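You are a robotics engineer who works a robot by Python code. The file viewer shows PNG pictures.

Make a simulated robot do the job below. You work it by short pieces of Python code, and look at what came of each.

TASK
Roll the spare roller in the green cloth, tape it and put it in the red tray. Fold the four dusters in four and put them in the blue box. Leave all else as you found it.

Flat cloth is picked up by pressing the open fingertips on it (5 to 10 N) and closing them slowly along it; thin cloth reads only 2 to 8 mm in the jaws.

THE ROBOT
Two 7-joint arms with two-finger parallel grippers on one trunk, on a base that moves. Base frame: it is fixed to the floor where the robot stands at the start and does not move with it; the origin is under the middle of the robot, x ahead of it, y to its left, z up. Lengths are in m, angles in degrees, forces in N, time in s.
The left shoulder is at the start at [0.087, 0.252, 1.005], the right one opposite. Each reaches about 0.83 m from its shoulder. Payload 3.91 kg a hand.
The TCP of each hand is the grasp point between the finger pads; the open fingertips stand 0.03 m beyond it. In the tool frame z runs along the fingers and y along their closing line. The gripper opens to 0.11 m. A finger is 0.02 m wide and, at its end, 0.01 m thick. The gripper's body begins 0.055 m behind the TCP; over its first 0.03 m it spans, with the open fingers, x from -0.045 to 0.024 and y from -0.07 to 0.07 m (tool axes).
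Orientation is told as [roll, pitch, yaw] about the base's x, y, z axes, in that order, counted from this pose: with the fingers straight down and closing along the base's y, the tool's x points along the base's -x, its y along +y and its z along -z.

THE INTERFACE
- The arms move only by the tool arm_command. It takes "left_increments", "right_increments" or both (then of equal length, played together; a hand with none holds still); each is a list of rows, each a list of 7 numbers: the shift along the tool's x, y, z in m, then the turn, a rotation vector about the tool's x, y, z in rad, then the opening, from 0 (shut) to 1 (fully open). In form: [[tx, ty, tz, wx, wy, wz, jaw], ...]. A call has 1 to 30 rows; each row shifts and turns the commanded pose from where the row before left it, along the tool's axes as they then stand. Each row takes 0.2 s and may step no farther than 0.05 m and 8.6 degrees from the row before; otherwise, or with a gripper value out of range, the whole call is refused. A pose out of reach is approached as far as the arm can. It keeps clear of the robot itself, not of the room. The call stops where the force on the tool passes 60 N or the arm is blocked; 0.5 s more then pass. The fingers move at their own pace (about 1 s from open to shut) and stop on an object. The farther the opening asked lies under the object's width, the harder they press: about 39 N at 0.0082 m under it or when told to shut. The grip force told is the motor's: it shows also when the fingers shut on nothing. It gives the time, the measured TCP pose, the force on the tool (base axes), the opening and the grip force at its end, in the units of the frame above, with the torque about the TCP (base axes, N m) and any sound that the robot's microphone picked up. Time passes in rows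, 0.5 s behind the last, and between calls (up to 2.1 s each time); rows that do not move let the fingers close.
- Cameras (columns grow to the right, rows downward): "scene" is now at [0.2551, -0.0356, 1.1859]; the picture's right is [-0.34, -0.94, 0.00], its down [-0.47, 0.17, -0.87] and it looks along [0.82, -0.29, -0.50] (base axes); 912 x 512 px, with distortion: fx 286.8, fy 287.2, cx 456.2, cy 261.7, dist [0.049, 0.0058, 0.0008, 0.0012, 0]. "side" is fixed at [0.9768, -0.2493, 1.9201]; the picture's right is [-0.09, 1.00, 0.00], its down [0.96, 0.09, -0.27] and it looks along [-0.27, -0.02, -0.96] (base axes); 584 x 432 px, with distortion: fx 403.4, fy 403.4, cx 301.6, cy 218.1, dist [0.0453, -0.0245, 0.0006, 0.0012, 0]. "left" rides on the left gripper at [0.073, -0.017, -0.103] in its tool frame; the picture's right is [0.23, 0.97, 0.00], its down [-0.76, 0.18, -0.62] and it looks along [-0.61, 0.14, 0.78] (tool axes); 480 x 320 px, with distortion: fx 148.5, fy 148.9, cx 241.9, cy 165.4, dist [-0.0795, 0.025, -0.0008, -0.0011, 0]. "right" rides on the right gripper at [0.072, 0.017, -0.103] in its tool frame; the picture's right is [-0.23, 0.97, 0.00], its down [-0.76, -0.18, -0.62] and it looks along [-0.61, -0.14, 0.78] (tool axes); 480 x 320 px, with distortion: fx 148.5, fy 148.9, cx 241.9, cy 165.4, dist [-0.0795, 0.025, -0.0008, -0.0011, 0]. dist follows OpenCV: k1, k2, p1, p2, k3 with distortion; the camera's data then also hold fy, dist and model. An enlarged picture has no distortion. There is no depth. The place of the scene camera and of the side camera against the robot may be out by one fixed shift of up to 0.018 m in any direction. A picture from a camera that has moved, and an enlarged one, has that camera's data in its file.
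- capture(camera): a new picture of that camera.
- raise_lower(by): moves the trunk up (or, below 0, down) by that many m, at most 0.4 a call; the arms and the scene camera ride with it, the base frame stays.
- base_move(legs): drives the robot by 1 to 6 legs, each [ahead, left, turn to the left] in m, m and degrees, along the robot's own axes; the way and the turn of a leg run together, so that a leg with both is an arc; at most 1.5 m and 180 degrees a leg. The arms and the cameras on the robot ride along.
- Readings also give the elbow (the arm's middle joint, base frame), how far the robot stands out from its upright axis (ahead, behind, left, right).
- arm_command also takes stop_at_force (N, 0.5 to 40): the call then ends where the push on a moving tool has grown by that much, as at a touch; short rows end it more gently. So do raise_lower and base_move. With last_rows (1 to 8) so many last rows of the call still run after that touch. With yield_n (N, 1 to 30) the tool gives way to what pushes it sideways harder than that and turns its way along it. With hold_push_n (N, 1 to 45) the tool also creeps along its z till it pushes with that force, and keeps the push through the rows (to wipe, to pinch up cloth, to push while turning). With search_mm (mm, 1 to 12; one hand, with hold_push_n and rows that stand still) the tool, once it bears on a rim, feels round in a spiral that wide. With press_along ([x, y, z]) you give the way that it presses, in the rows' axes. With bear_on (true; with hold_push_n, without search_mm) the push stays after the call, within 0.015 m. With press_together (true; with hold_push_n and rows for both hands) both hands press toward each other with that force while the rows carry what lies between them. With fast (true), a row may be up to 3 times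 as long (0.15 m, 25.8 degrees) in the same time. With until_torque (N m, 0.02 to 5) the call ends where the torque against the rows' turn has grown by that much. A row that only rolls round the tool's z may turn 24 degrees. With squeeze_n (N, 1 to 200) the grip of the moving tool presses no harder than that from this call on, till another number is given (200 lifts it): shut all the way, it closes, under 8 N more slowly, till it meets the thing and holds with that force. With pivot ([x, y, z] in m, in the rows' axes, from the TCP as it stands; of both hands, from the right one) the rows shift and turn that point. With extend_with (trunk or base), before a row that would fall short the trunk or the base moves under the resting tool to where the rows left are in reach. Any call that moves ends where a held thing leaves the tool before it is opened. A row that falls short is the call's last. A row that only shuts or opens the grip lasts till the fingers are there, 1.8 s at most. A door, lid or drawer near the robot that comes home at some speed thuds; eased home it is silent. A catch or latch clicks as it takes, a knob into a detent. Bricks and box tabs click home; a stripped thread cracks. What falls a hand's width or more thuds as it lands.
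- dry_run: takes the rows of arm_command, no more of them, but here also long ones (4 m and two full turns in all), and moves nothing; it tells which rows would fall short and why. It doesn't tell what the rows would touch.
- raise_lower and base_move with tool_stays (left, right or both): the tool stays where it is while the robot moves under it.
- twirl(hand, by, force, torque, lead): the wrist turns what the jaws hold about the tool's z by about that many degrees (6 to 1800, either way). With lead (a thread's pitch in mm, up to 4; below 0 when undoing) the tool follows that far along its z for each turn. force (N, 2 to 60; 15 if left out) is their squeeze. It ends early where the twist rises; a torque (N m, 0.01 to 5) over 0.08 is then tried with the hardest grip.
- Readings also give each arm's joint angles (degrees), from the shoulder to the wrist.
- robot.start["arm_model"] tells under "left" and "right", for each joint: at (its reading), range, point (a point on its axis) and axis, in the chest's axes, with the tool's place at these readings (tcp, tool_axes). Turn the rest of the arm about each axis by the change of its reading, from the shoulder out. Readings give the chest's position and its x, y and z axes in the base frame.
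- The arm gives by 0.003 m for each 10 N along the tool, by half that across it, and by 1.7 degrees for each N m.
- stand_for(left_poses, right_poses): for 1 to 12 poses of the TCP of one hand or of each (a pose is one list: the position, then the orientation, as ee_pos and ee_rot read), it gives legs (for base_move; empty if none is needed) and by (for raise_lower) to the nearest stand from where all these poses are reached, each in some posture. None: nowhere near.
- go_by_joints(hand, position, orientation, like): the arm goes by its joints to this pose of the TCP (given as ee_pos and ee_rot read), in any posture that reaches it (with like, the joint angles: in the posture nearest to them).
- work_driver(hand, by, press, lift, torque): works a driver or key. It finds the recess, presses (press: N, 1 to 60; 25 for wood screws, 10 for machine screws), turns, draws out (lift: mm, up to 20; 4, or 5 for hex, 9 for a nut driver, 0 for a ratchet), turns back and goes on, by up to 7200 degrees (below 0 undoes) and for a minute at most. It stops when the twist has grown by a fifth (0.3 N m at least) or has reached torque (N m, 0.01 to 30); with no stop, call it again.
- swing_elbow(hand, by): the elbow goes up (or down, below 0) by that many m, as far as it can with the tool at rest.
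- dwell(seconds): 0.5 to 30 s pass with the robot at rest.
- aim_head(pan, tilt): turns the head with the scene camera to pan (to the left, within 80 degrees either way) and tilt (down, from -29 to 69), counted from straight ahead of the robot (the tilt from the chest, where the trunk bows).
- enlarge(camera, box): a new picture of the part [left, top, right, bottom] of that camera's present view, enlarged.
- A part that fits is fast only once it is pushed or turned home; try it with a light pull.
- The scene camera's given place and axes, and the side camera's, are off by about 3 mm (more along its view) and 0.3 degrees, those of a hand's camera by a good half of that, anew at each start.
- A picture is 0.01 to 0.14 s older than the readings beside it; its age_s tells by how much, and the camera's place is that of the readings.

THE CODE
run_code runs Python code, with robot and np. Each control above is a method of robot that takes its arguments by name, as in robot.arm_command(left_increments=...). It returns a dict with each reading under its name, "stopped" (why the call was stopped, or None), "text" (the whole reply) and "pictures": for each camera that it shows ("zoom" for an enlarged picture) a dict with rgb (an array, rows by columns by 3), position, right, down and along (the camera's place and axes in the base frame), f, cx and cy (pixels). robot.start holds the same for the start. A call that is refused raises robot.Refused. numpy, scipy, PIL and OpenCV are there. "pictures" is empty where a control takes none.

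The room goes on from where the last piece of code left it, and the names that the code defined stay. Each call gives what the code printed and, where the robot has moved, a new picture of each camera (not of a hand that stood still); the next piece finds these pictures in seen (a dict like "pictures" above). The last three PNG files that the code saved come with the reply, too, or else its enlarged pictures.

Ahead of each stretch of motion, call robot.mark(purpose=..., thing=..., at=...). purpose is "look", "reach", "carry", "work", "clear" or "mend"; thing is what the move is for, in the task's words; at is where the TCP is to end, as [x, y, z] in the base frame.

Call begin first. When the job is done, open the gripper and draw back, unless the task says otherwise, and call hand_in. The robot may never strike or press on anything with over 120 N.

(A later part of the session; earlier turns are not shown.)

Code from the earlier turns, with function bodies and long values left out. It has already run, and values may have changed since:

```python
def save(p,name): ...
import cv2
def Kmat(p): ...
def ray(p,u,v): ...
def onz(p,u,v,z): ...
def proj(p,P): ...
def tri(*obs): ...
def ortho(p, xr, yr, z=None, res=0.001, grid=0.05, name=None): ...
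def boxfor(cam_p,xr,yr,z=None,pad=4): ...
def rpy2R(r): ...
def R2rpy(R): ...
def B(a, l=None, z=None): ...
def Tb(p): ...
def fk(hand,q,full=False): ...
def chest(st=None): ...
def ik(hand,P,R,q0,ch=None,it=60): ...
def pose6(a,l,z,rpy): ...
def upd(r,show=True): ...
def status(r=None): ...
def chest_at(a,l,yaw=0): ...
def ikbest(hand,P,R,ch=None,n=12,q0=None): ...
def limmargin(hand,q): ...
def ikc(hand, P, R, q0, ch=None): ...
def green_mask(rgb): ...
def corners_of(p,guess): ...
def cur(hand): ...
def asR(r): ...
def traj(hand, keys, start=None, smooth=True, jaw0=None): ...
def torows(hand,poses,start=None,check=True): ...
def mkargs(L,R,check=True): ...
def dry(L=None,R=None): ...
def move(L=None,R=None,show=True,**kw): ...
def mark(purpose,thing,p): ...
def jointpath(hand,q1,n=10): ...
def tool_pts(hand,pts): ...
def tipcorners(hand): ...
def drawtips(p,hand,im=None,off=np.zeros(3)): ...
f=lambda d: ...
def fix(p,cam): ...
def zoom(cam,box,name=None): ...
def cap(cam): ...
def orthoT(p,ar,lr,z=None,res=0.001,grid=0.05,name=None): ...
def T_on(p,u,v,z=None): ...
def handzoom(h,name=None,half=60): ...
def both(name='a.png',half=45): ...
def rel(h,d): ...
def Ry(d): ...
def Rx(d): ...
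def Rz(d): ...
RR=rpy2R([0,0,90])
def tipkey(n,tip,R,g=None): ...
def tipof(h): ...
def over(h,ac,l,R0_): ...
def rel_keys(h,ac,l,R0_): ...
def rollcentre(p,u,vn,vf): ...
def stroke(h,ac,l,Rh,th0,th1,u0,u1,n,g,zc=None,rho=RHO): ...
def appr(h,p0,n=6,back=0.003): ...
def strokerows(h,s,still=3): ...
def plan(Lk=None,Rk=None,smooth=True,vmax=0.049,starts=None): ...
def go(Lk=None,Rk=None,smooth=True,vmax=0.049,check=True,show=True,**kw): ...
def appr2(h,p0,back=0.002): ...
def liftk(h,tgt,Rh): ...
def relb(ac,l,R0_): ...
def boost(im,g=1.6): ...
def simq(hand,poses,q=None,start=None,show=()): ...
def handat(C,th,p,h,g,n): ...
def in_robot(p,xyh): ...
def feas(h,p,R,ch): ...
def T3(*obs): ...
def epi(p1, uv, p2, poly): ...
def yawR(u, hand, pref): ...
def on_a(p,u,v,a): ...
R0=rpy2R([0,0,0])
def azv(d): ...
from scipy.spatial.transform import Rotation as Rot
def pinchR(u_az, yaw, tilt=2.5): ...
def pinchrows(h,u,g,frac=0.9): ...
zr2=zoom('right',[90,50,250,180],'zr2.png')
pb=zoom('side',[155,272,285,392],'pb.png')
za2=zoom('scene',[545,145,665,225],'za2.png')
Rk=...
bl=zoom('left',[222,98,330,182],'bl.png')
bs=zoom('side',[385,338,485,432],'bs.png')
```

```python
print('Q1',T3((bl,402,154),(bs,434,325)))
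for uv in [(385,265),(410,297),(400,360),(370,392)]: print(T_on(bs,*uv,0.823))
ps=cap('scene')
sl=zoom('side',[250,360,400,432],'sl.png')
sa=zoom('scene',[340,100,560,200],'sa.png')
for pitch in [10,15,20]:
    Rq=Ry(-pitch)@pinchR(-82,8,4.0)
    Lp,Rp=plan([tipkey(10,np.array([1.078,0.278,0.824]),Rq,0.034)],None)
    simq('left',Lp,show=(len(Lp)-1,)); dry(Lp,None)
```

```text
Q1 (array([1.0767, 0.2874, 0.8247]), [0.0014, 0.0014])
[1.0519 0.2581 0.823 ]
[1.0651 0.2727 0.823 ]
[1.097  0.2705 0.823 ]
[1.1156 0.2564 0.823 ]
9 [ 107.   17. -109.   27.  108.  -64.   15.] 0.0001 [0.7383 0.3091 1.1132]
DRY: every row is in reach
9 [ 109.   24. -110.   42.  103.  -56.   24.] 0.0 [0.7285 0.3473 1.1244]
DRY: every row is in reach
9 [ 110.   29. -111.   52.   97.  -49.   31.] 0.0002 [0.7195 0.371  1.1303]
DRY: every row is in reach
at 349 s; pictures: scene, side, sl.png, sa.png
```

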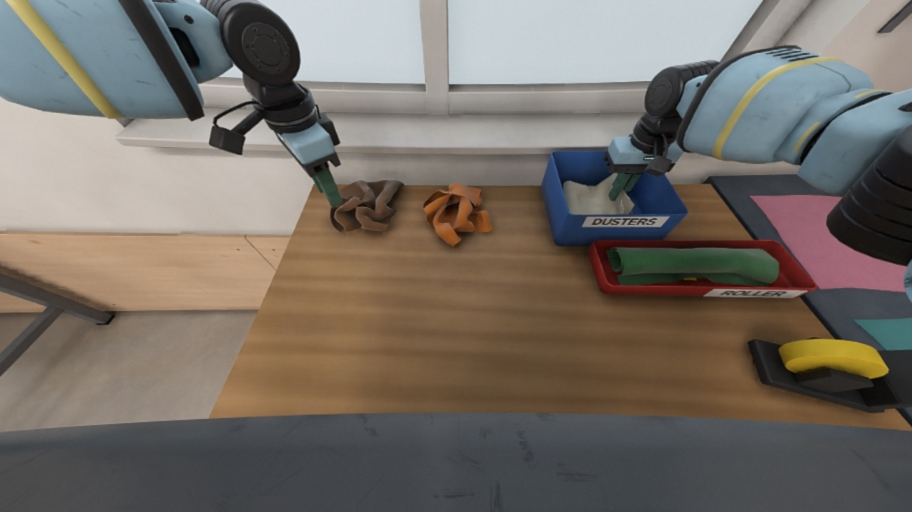

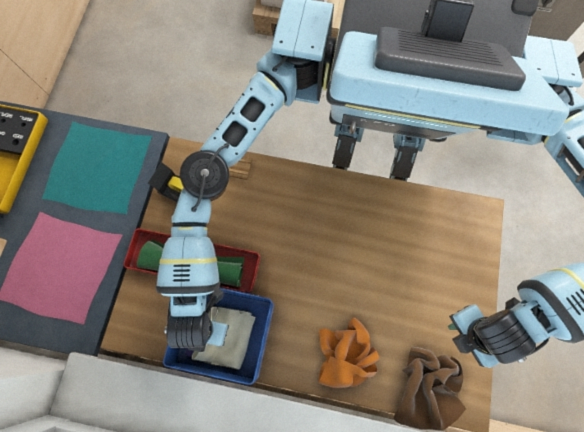

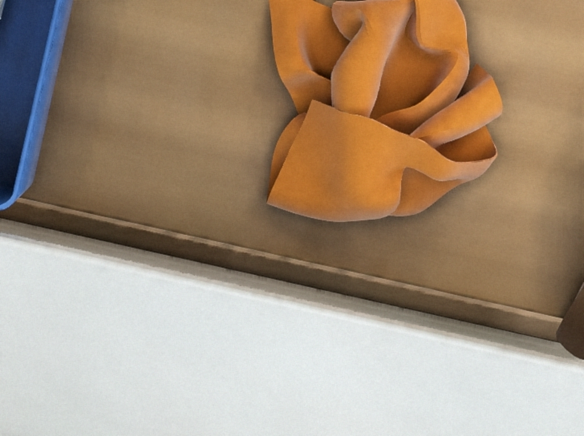

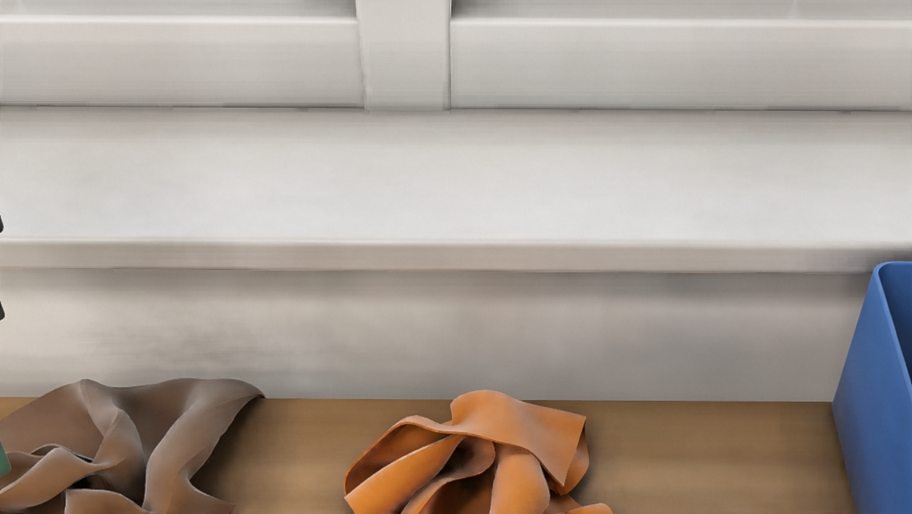

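```python
for uv in [(100,254),(300,298),(500,342)]:
    print(epi(sl,uv,sa,[(0,238),(450,240),(911,243)]))
Rq=Ry(-15)@pinchR(-82,8,4.0)
tq=np.array([1.0785,0.277,0.826])
for x in [-0.045,0.024]:
    for y in [-0.07,0.07]:
        print(tq+Rq@np.array([x,y,-0.085]), tq+Rq@np.array([x*1.3,y,-0.13]))
```

```text
(array([ 1.1309, -0.1763,  0.9231]), np.float64(0.0006))
(array([ 1.1302, -0.0596,  0.9243]), np.float64(0.0017))
(array([1.1305, 0.0599, 0.9238]), np.float64(0.0005))
[1.1069 0.22   0.9265] [1.1078 0.225  0.9732]
[1.0907 0.3583 0.912 ] [1.0915 0.3633 0.9587]
[1.0409 0.2104 0.9088] [1.022  0.2125 0.9502]
[1.0247 0.3487 0.8943] [1.0057 0.3508 0.9357]
at 349 s; pictures: none, as the robot has not moved
```

```python
Pr,Rr=cur('right'); Pl,Rl=cur('left')
Rq=Ry(-13)@pinchR(-82,8,4.0); uq=azv(-82)
Q1=np.array([1.0765,0.288,0.8262])
tq=Q1+0.011*uq+np.array([0.004,0,0])
Rk=[(2,Pr+[0,-0.013,0.001],None,0.035),(2,Pr+[0,-0.024,0.03],None,0.04),(2,Pr+[-0.01,-0.02,0.11],None,0.04),(12,np.array([0.80,-0.24,1.04]),Rx(60)@RR,0.05)]
Lk=[(2,Pl,None,0.034),(2,Pl,None,0.034),(2,Pl,None,0.034),tipkey(12,tq+[-0.012,0,0.05],Rq,0.034)]
mark('clear','cream duster',[0.80,-0.24,1.04])
r=go(Lk,Rk)
za=zoom('scene',[530,140,700,255],'za.png')
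pb=zoom('side',[155,272,285,392],'pb.png')
bl=zoom('left',[180,70,300,170],'bl.png')
```

```text
t=353.4 stopped=None
 L T[1.0626 0.28   0.9056] rpyT[ -5.9 -12.7   8.3] F[-0.2 -0.6  0. ] gap 0.0333 grip 0 q[ 114   27 -109   48  102  -62   27]
 R T[ 0.8    -0.2407  1.0402] rpyT[ -0.3 -60.2  90.3] F[ 0.  -2.  -1.1] gap 0.0499 grip 0 q[104  73 -83 113 140 -55 -69]
  >> left joints allow a turn about the tool's z of: [200.0, -150.0] | right joints allow a turn about the tool's z of: [260.0, -110.0] | stops so far: 1, the hardest at 63 N
at 353 s; pictures: scene, right, left, side, za.png, pb.png, bl.png
```

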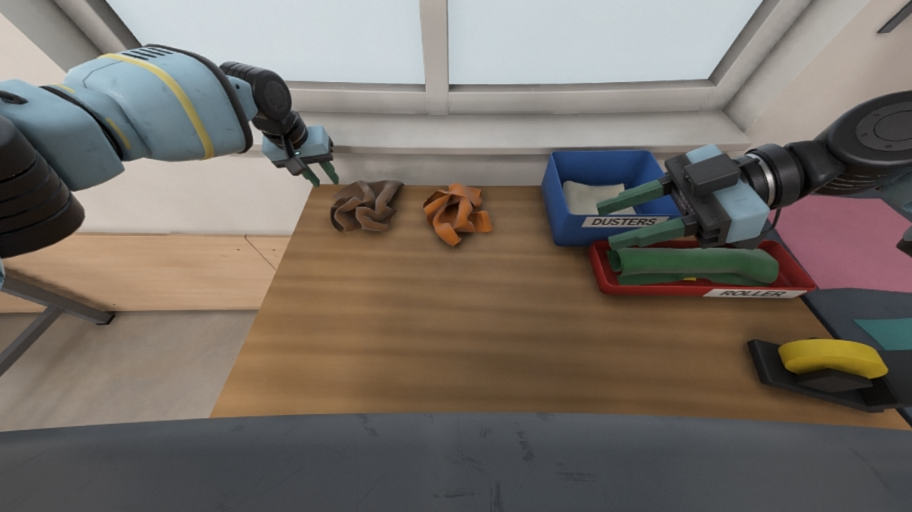

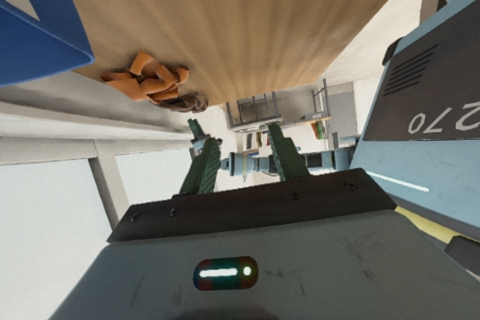

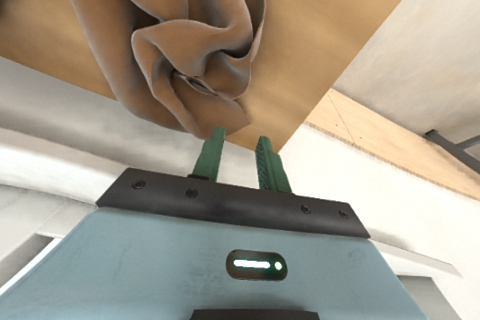

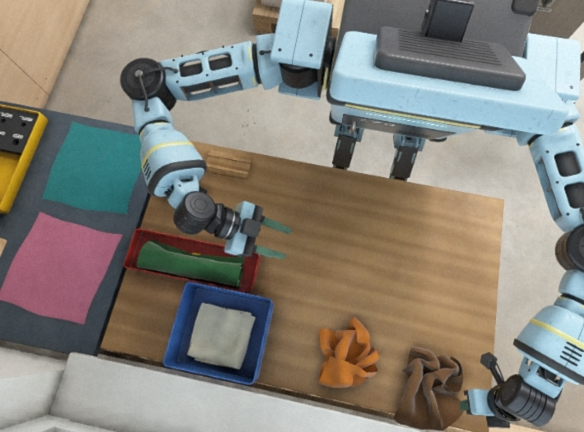

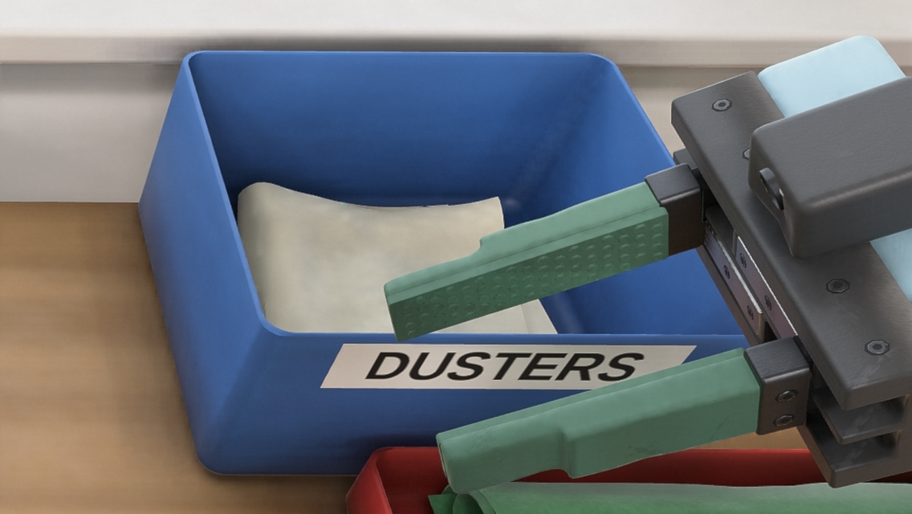

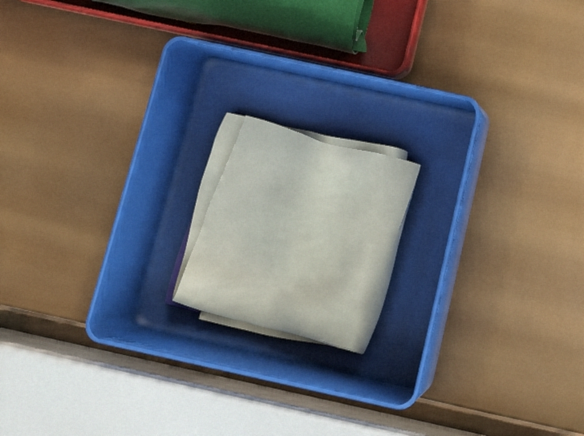

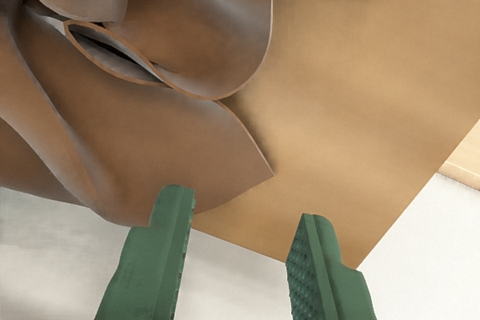

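```python
print(T_on(bl,275,175,0.822),T_on(bl,275,175,0.825),T3((bl,275,175),(bs,434,325)))
print(T_on(bl,235,115,0.824),T_on(bl,205,211,0.824))
```

```text
[1.0813 0.2876 0.822 ] [1.0793 0.2872 0.825 ] (array([1.0763, 0.2855, 0.8285]), [0.0011, 0.0011])
[1.0621 0.263  0.824 ] [1.1121 0.2652 0.824 ]
at 353 s; pictures: none, as the robot has not moved
```

```python
tq=np.array([1.079,0.287,0.8262])+0.011*uq+np.array([0.004,0,0])
mark('reach','brown duster: a corner',tq-0.03*Rq[:,2])
r=go([tipkey(2,tq+[-0.003,0,0.014],Rq,0.034),tipkey(2,tq,Rq,0.034)],None)
bl0=zoom('left',[180,70,300,170],'bl0.png')
r=move(traj('left',[(2,None,None,0.034)])+pinchrows('left',uq,0.034,0.85),None,hold_push_n=6)
bl=zoom('left',[190,85,290,165],'bl.png')
```

```text
t=354.5 stopped=None
 L T[1.0768 0.2785 0.8573] rpyT[ -5.8 -12.8   8.4] F[-2.3  0.7  3.5] gap 0.0333 grip 1 q[ 107   20 -106   32  103  -61   18]
 R T[ 0.7996 -0.2409  1.0404] rpyT[  0.  -60.1  90. ] F[-0.4 -1.9 -0.8] gap 0.0499 grip 0 q[104  73 -83 113 140 -56 -69]
  >> left joints allow a turn about the tool's z of: [190.0, -150.0] | stops so far: 1, the hardest at 63 N
t=356.6 stopped=None
 L T[1.0806 0.264  0.8559] rpyT[ -5.6 -13.3   8.3] F[-0.9  1.6  5.3] gap 0.0019 grip 39 q[ 107   18 -106   31  102  -61   20]
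 R T[ 0.7998 -0.2409  1.0403] rpyT[  0.  -60.1  90. ] F[-0.3 -1.9 -0.8] gap 0.0499 grip 0 q[104  73 -83 113 140 -56 -69]
  >> left joints allow a turn about the tool's z of: [190.0, -150.0] | stops so far: 1, the hardest at 63 N
at 357 s; pictures: scene, left, side, bl0.png, bl.png
```

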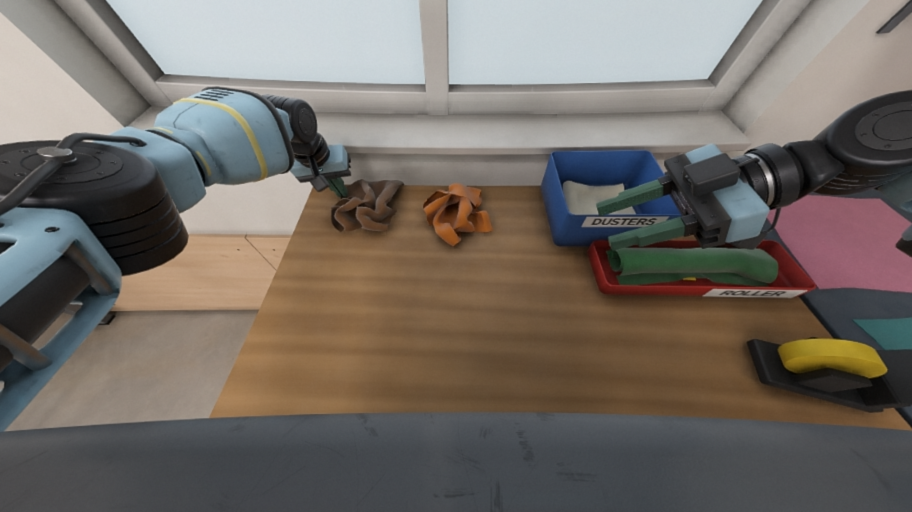

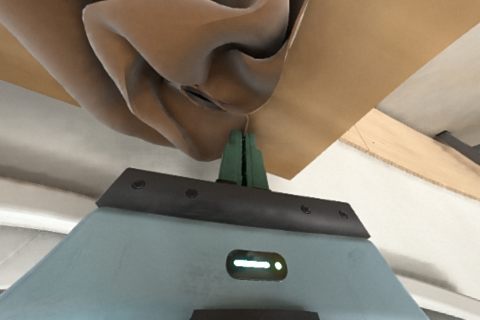

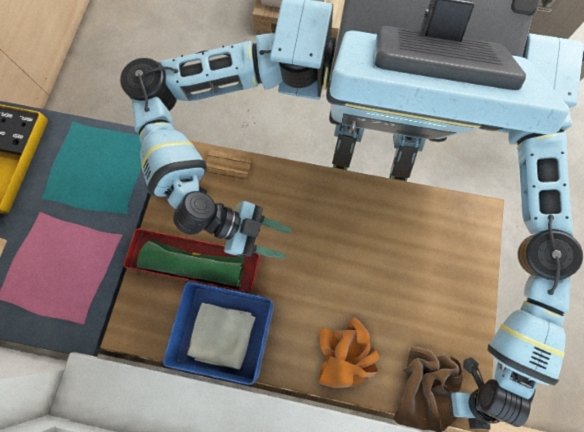

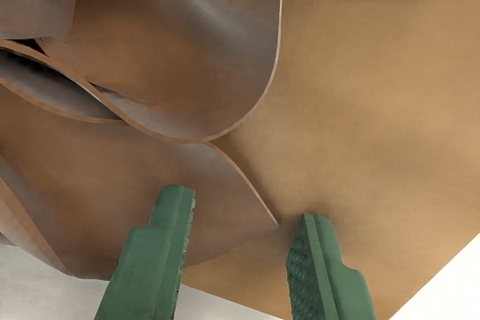

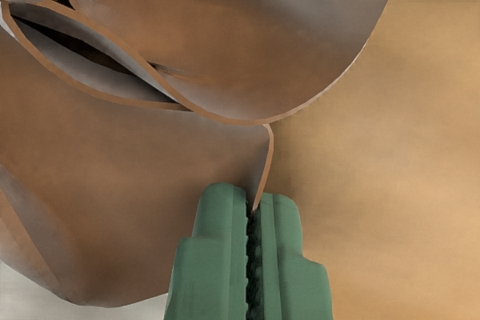

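```python
P=np.array([0.82,0.06,1.225])
mark('work','brown duster: hang it by a corner',P)
r=go([(4,np.array([1.045,0.24,0.98]),Ry(-13)@rpy2R([0,0,8]),0.0),(5,np.array([0.94,0.19,1.15]),Ry(-6)@rpy2R([0,0,8]),0.0),(5,P,rpy2R([0,0,8]),0.0)],None)
za=zoom('scene',[290,70,510,340],'za.png')
zl=zoom('left',[190,25,300,150],'zl.png')
zr=zoom('right',[180,20,310,190],'zr.png')
```

```text
t=359.9 stopped=None
 L T[0.8211 0.061  1.2237] rpyT[-0.1  0.2  8.1] F[-0.3 -0.4 -0.5] gap 0.0019 grip 39 q[151  21 -97  87 124 -98  74]
 R T[ 0.8003 -0.2404  1.0404] rpyT[  0.2 -60.1  89.9] F[-0.2 -1.7 -0.8] gap 0.0499 grip 0 q[103  73 -83 113 140 -56 -69]
  >> left joints allow a turn about the tool's z of: [250.0, -110.0] | stops so far: 1, the hardest at 63 N
at 363 s; pictures: scene, left, side, za.png, zl.png, zr.png
```

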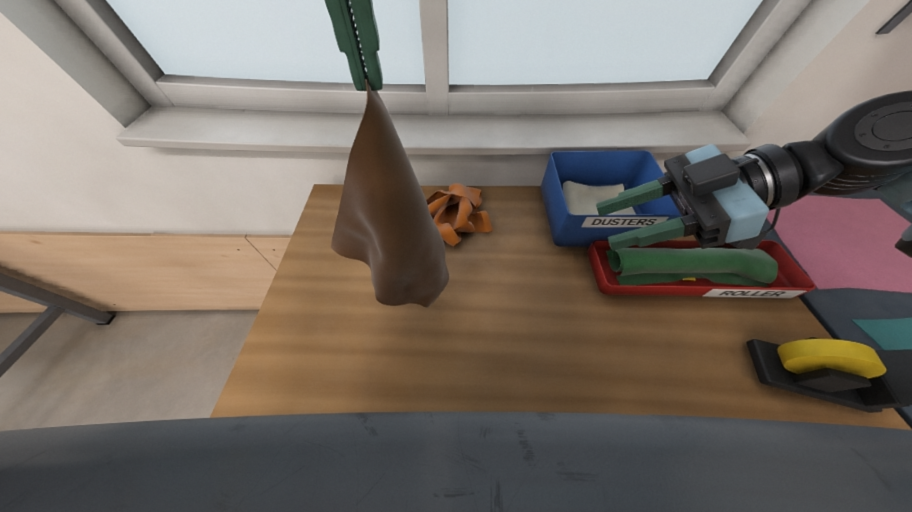

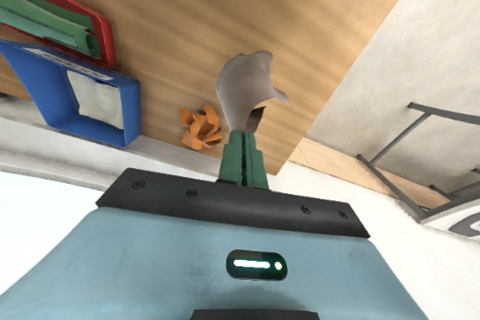

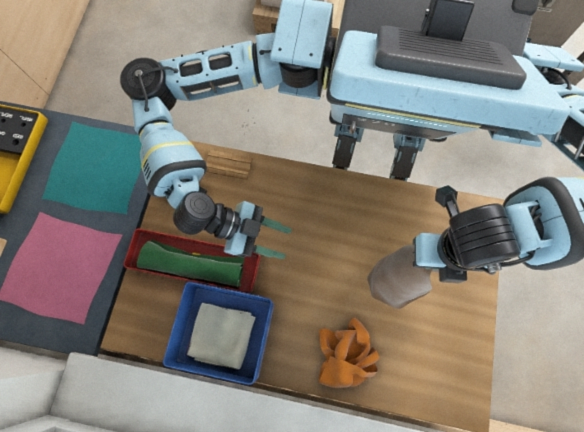

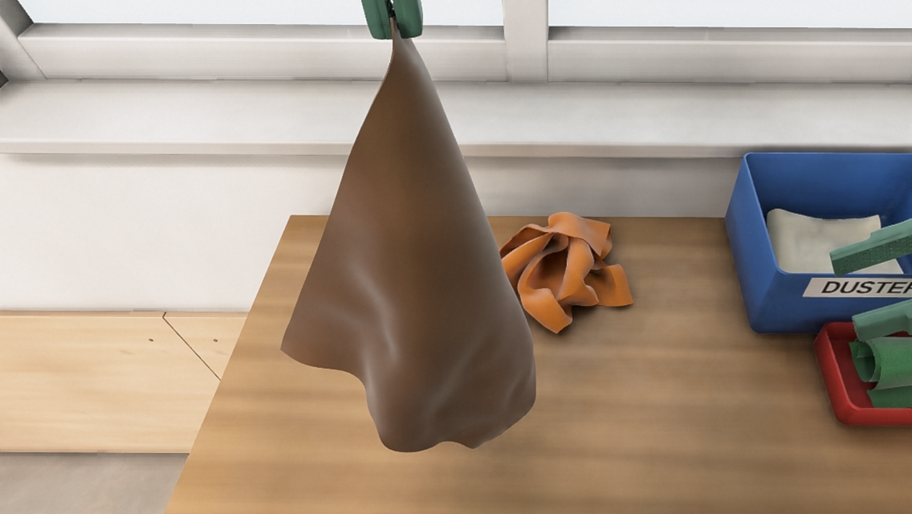

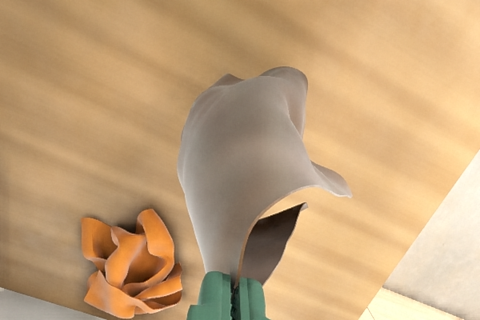

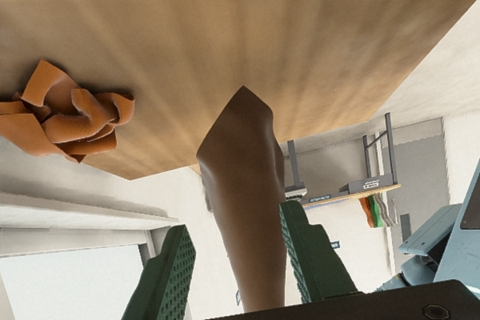

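```python
za=zoom('scene',[290,70,510,340],'za.png')
zl=zoom('left',[230,60,310,135],'zl.png')
zs_=zoom('side',[360,235,450,320],'zs.png')
```

```text
at 366 s; pictures: za.png, zl.png, zs.png
```

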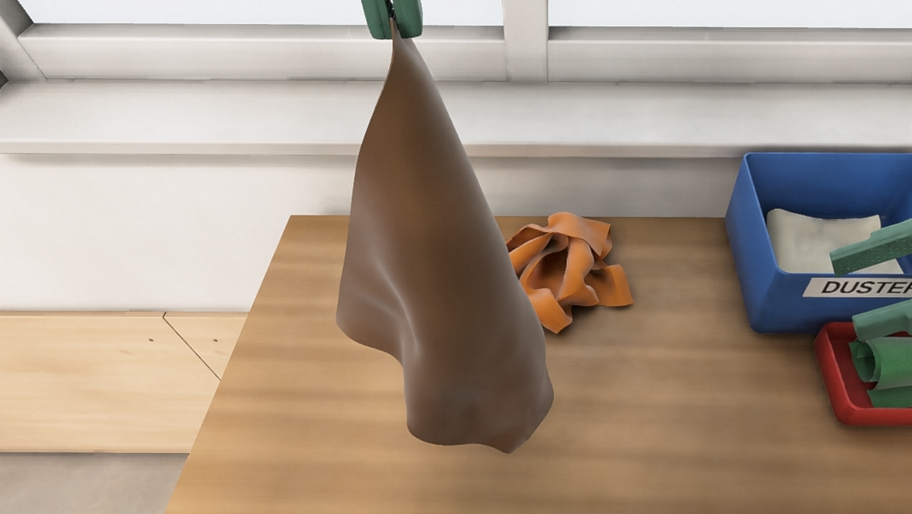

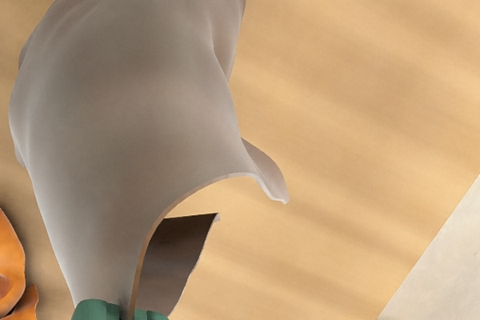

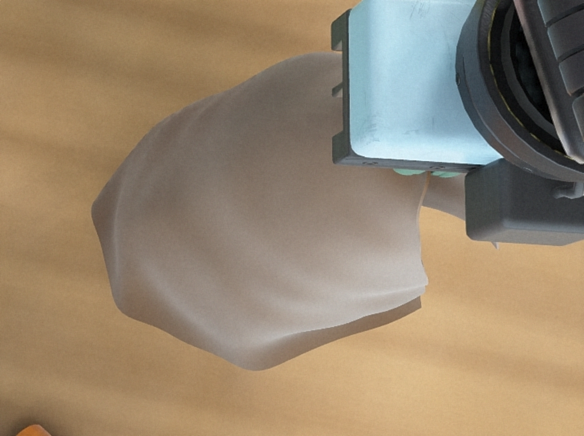

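```python
def settle(cam='scene',box=(290,70,640,340),n=25,thr=0.35):
    prev=None
    for i in range(n):
        im=cap(cam)['rgb'][box[1]:box[3],box[0]:box[2]].astype(np.float32)
        im=cv2.GaussianBlur(im,(5,5),0)
        if prev is not None:
            dd=(np.abs(im-prev).max(axis=2)>18).mean()*100
            if dd<0.05: print('still after',i); return
        prev=im
    print('still moving',dd)
settle()
za=zoom('scene',[290,70,510,340],'za.png')
zl=zoom('left',[230,60,310,135],'zl.png')
zs_=zoom('side',[360,235,450,320],'zs.png')
```

```text
still after 1
at 366 s; pictures: za.png, zl.png, zs.png
```

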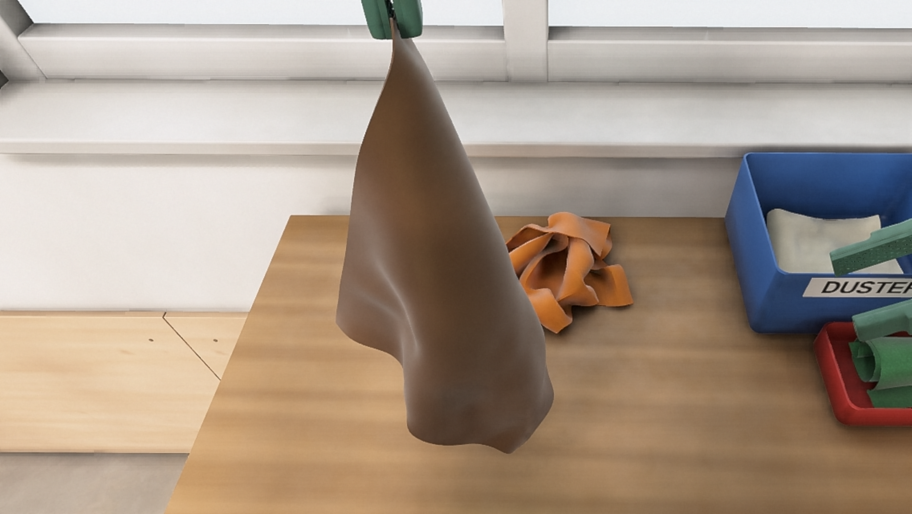

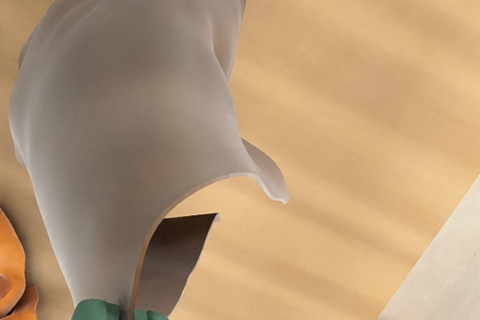

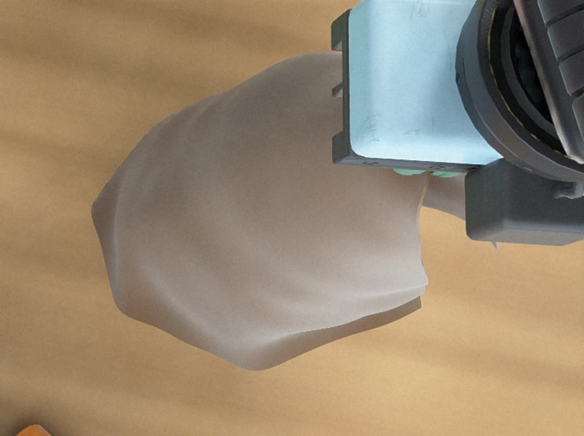

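```python
print('Q2',T3((zl,286,203),(zs_,497,248)),T3((zl,286,203),(za,337,322)))
print('Q4',T3((zl,218,213),(zs_,420,308)))
print('Q4 lower edge',epi(zl,(165,219),zs_,[(420,308),(380,322),(320,345),(255,370)]))
print('Q4 upper edge',epi(zl,(190,280),zs_,[(420,308),(428,285),(420,255),(420,210),(428,178)]))
print('far fold',T_on(zs_,255,370,0.95))
zl2=zoom('left',[230,60,310,135],'zl.png')
print(np.abs(zl2['rgb'].astype(int)-zl['rgb']).mean())
```

```text
Q2 (array([0.812 , 0.1539, 0.9904]), [0.0002, 0.0002]) (array([0.8157, 0.1618, 0.9695]), [0.0003, 0.0003])
Q4 (array([0.8394, 0.133 , 0.9519]), [0.001, 0.001])
Q4 lower edge (array([0.857 , 0.1048, 0.9427]), np.float64(0.0001))
Q4 upper edge (array([0.846, 0.105, 1.061]), np.float64(0.0002))
far fold [0.8823 0.0636 0.95  ]
2.6626410590277776
at 366 s; pictures: zl.png
```

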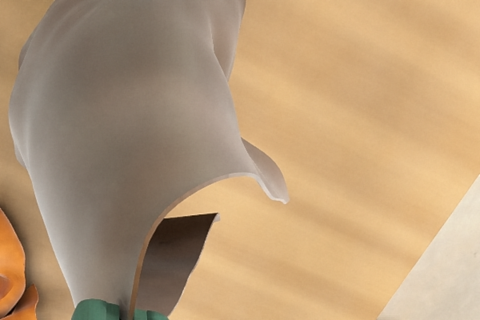

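```python
P=np.array([0.76,0.03,1.225])
Lk=[(9,np.array([0.79,0.045,1.225]),rpy2R([0,0,-60]),0.0),(9,P,rpy2R([0,0,-128]),0.0)]
Lp,Rp=plan(Lk,None)
def tiltto(az,t,R):
    u=azv(az); ax=np.cross(u,[0,0,1.])
    return Rot.from_rotvec(np.radians(t)*ax).as_matrix()@R
Rf=tiltto(-50,25,rpy2R([0,0,-228]))
print(Rf[:,2])
more=traj('left',[(6,np.array([0.81,0.06,1.19]),tiltto(-30,12,rpy2R([0,0,-178])),0.0),(6,np.array([0.85,0.09,1.14]),Rf,0.0),(8,np.array([0.66,0.09,0.935]),Rf,0.0),(8,np.array([0.83,0.09,0.862]),Rf,0.0)],start=(Lp[-1][0],Lp[-1][1]))
simq('left',Lp+more,show=(len(Lp)-1,len(Lp)+5,len(Lp)+11,len(Lp)+19,len(Lp)+27))
```

```text
[ 0.2717 -0.3237 -0.9063]
17 [ 138.   18.  -74.   96.  116. -109.  -43.] 0.0 [0.7102 0.3128 1.3016]
23 [ 129.   26.  -70.  103.  100. -104.  -98.] 0.0001 [0.7148 0.3557 1.2518]
29 [ 117.   37.  -66.  110.   91.  -90. -155.] 0.0001 [0.6964 0.4149 1.1876]
37 [  52.   25.  -42.  143.   46. -114. -155.] 0.0391 [0.5798 0.3562 0.8989]
45 [  59.   30.  -46.  115.   46.  -88. -171.] 0.0 [0.6037 0.3842 0.9311]
at 366 s; pictures: none, as the robot has not moved
```

```python
P=np.array([0.80,0.045,1.24])
Lk=[(10,np.array([0.81,0.052,1.232]),Rx(-3)@rpy2R([0,0,-72]),0.0),(11,P,Rx(-6)@rpy2R([0,0,-152]),0.0)]
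Rk=[(10,np.array([0.80,-0.225,1.02]),Rx(70)@RR,0.045),(11,np.array([0.80,-0.20,0.99]),Rx(80)@RR,0.04)]
mark('work','brown duster: turn its side corner to the right hand',P)
r=go(Lk,Rk)
```

```text
t=370.6 stopped=None
 L T[0.7999 0.0444 1.2392] rpyT[   5.1   -2.9 -152.4] F[ 0.  -0.3 -0.6] gap 0.0019 grip 39 q[ 142   22  -81   90  119 -103  -78]
 R T[ 0.8003 -0.2011  0.9897] rpyT[ -0.1 -79.9  90.2] F[-0.4 -2.4 -0.8] gap 0.0410 grip 0 q[ 74  66 -66 109 155 -49 -91]
  >> left joints allow a turn about the tool's z of: [100.0, -260.0] | right joints allow a turn about the tool's z of: [270.0, -110.0] | stops so far: 1, the hardest at 63 N
at 371 s; pictures: scene, right, left, side
```

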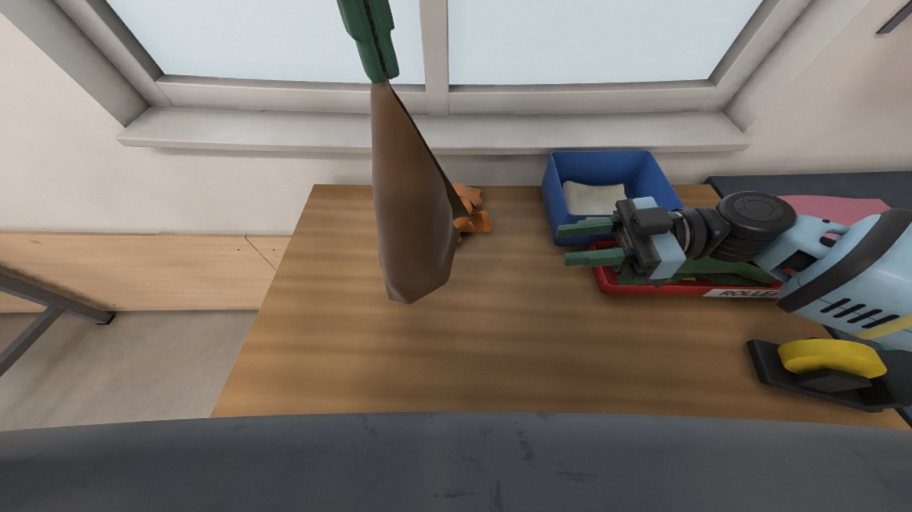

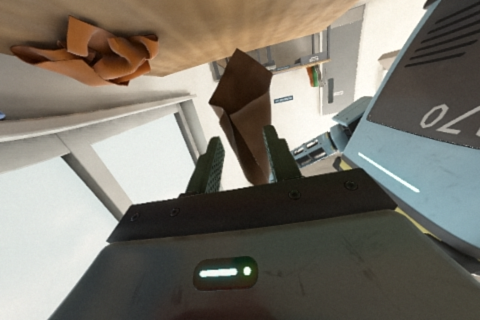

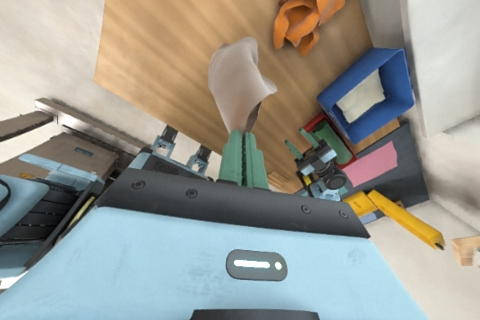

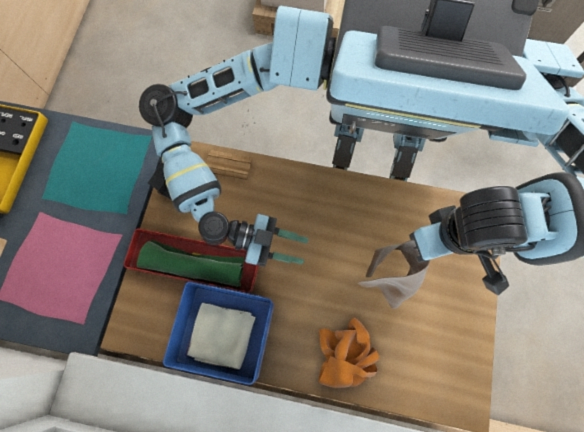

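```python
za=zoom('scene',[340,150,500,320],'za.png')
zr=zoom('right',[185,40,305,180],'zr.png')
zs_=zoom('side',[335,225,425,310],'zs.png')
```

```text
at 373 s; pictures: za.png, zr.png, zs.png
```

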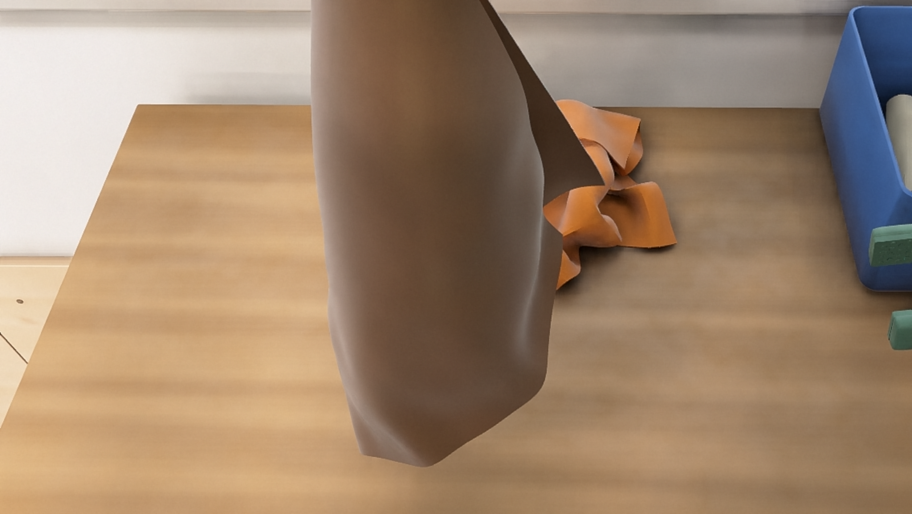

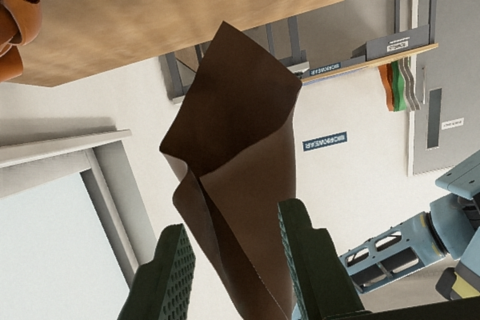

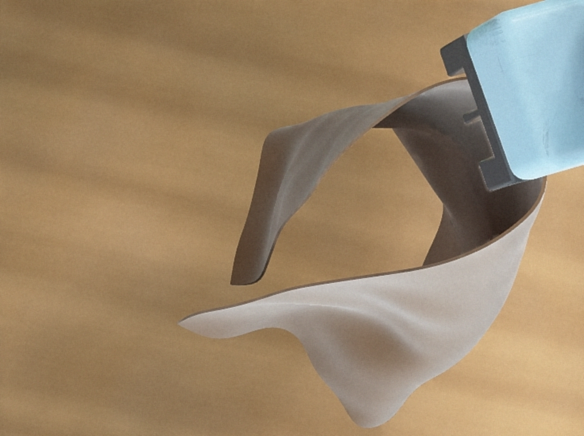

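```python
za=zoom('scene',[410,160,490,250],'za.png')
zr=zoom('right',[200,85,260,155],'zr.png')
zs_=zoom('side',[335,225,425,310],'zs.png')
Rf=Rx(-8)@rpy2R([0,0,-222])
Lk=[(5,np.array([0.82,0.07,1.20]),Rx(-7)@rpy2R([0,0,-187]),0.0),(5,np.array([0.86,0.085,1.145]),Rf,0.0),(8,np.array([0.668,0.085,0.937]),Rf,0.0),(4,np.array([0.76,0.085,0.94]),Rf,0.0),(4,np.array([0.838,0.085,0.863]),Rf,0.0)]
Lp,Rp=plan(Lk,None)
simq('left',Lp,show=(4,9,13,17,21,len(Lp)-1)); dry(Lp,None)
```

```text
4 [ 134.   26.  -78.   93.  113. -103. -114.] 0.0 [0.7053 0.3572 1.2772]
9 [ 126.   28.  -77.   91.  105. -100. -155.] 0.0 [0.7155 0.3653 1.2333]
13 [ 117.   36.  -81.  116.   98.  -90. -141.] 0.0 [0.702  0.4064 1.1818]
17 [ 107.   38.  -90.  138.   82.  -83. -123.] 0.0002 [0.6921 0.4196 1.1291]
21 [ 107.   38.  -90.  127.   84.  -82. -134.] 0.0001 [0.6937 0.4176 1.1308]
26 [ 101.   32.  -93.  101.   80.  -75. -153.] 0.0 [0.7059 0.3867 1.0963]
DRY: every row is in reach
at 373 s; pictures: scene, side, za.png, zr.png, zs.png
```

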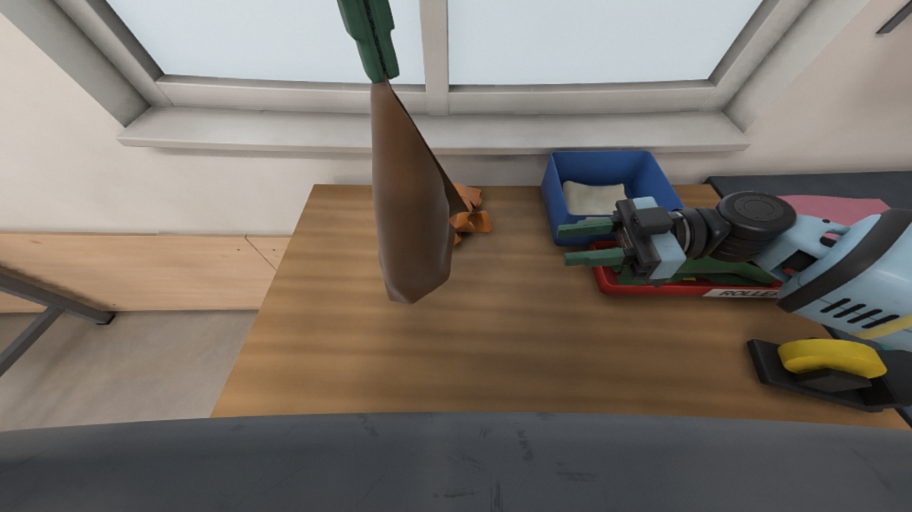

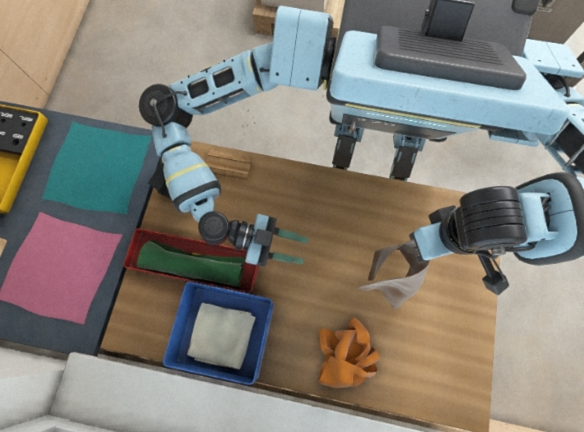

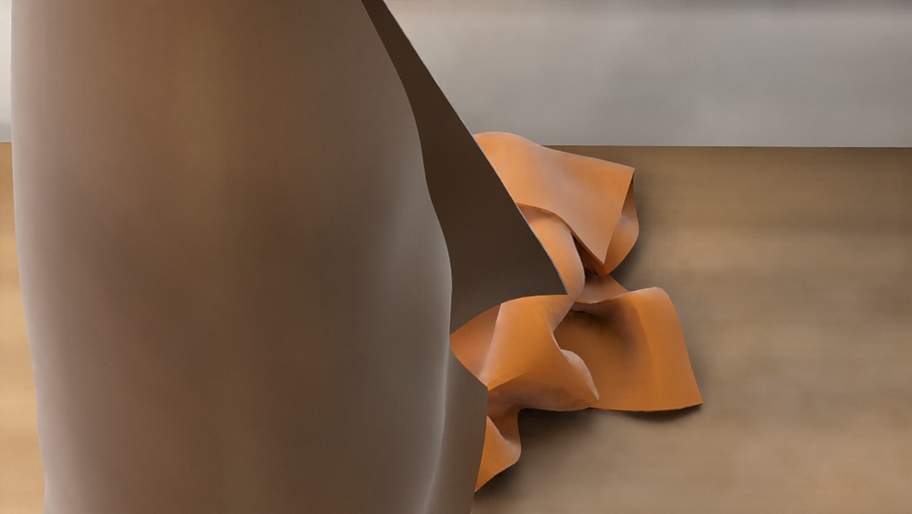

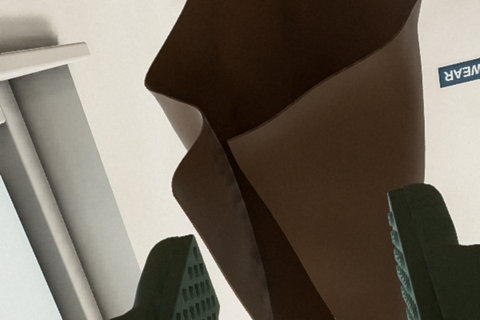

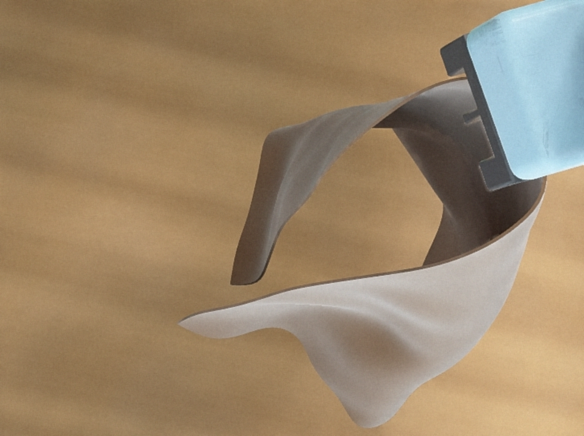

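```python
X,e=T3((za,568,294),(zs_,179,323)); print('Q2',X,e,proj(zr,B(X)))
X4,e=T3((za,488,388),(zs_,231,284),(zr,227,140)); print('Q4',X4,e)
up=[(179,323),(220,309),(290,289),(360,278),(420,267),(480,247),(520,222)]
for uv in [(545,250),(505,185),(450,98),(400,22)]: print('up',epi(za,uv,zs_,up))
lo=[(179,323),(200,334),(220,338),(270,328),(295,338),(315,368),(345,405),(370,427)]
for uv in [(535,295),(500,304),(470,320)]: print('lo',epi(za,uv,zs_,lo))
up4=[(231,284),(255,282),(268,262),(280,232),(300,205),(330,165),(380,120)]
for uv in [(450,345),(450,270),(428,190),(412,110)]: print('up4',epi(za,uv,zs_,up4))
```

```text
Q2 [ 0.8619 -0.0399  0.9873] [0.0007, 0.0007] [[163.2375 185.7538]]
Q4 [ 0.8363 -0.018   0.9777] [0.0009, 0.0024, 0.002]
up (array([ 0.8601, -0.0337,  1.0054]), np.float64(0.0))
up (array([ 0.856 , -0.023 ,  1.0315]), np.float64(0.0002))
up (array([ 0.8514, -0.0096,  1.0624]), np.float64(0.0001))
up (array([0.8489, 0.0013, 1.0854]), np.float64(0.0001))
lo (array([ 0.8638, -0.0316,  0.9847]), np.float64(0.0001))
lo (array([ 0.864 , -0.0217,  0.9808]), np.float64(0.0001))
lo (array([ 0.8611, -0.0131,  0.9774]), np.float64(0.0001))
up4 (array([ 0.8355, -0.0085,  0.9945]), np.float64(0.0))
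up4 (array([ 0.8288, -0.0093,  1.0284]), np.float64(0.0))
up4 (array([ 0.8123, -0.0057,  1.0688]), np.float64(0.0001))
up4 (array([ 0.8046, -0.0035,  1.0969]), np.float64(0.0))
at 373 s; pictures: none, as the robot has not moved
```

```python
Rg=Rx(82)@RR
tip=np.array([0.863,-0.019,0.991])
P=tip-0.03*Rg[:,2]
mark('reach','brown duster: second corner',P)
r=go(None,[(4,P-0.055*Rg[:,2],Rg,0.03),(3,P,Rg,0.03)])
za=zoom('scene',[425,170,505,250],'za.png')
zr=zoom('right',[195,85,295,185],'zr.png')
zs_=zoom('side',[335,245,405,310],'zs.png')
```

```text
t=374.9 stopped=None
 L T[0.8001 0.0443 1.2399] rpyT[   5.1   -2.9 -152.3] F[-0.3  0.  -0.4] gap 0.0019 grip 39 q[ 142   22  -81   89  119 -103  -78]
 R T[ 0.863  -0.0486  0.9962] rpyT[ -0.  -82.2  89.8] F[-0.4 -2.6 -1. ] gap 0.0298 grip 0 q[ 79  40 -65  98 137 -40 -75]
  >> right joints allow a turn about the tool's z of: [260.0, -110.0] | stops so far: 1, the hardest at 63 N
at 376 s; pictures: scene, right, side, za.png, zr.png, zs.png
```

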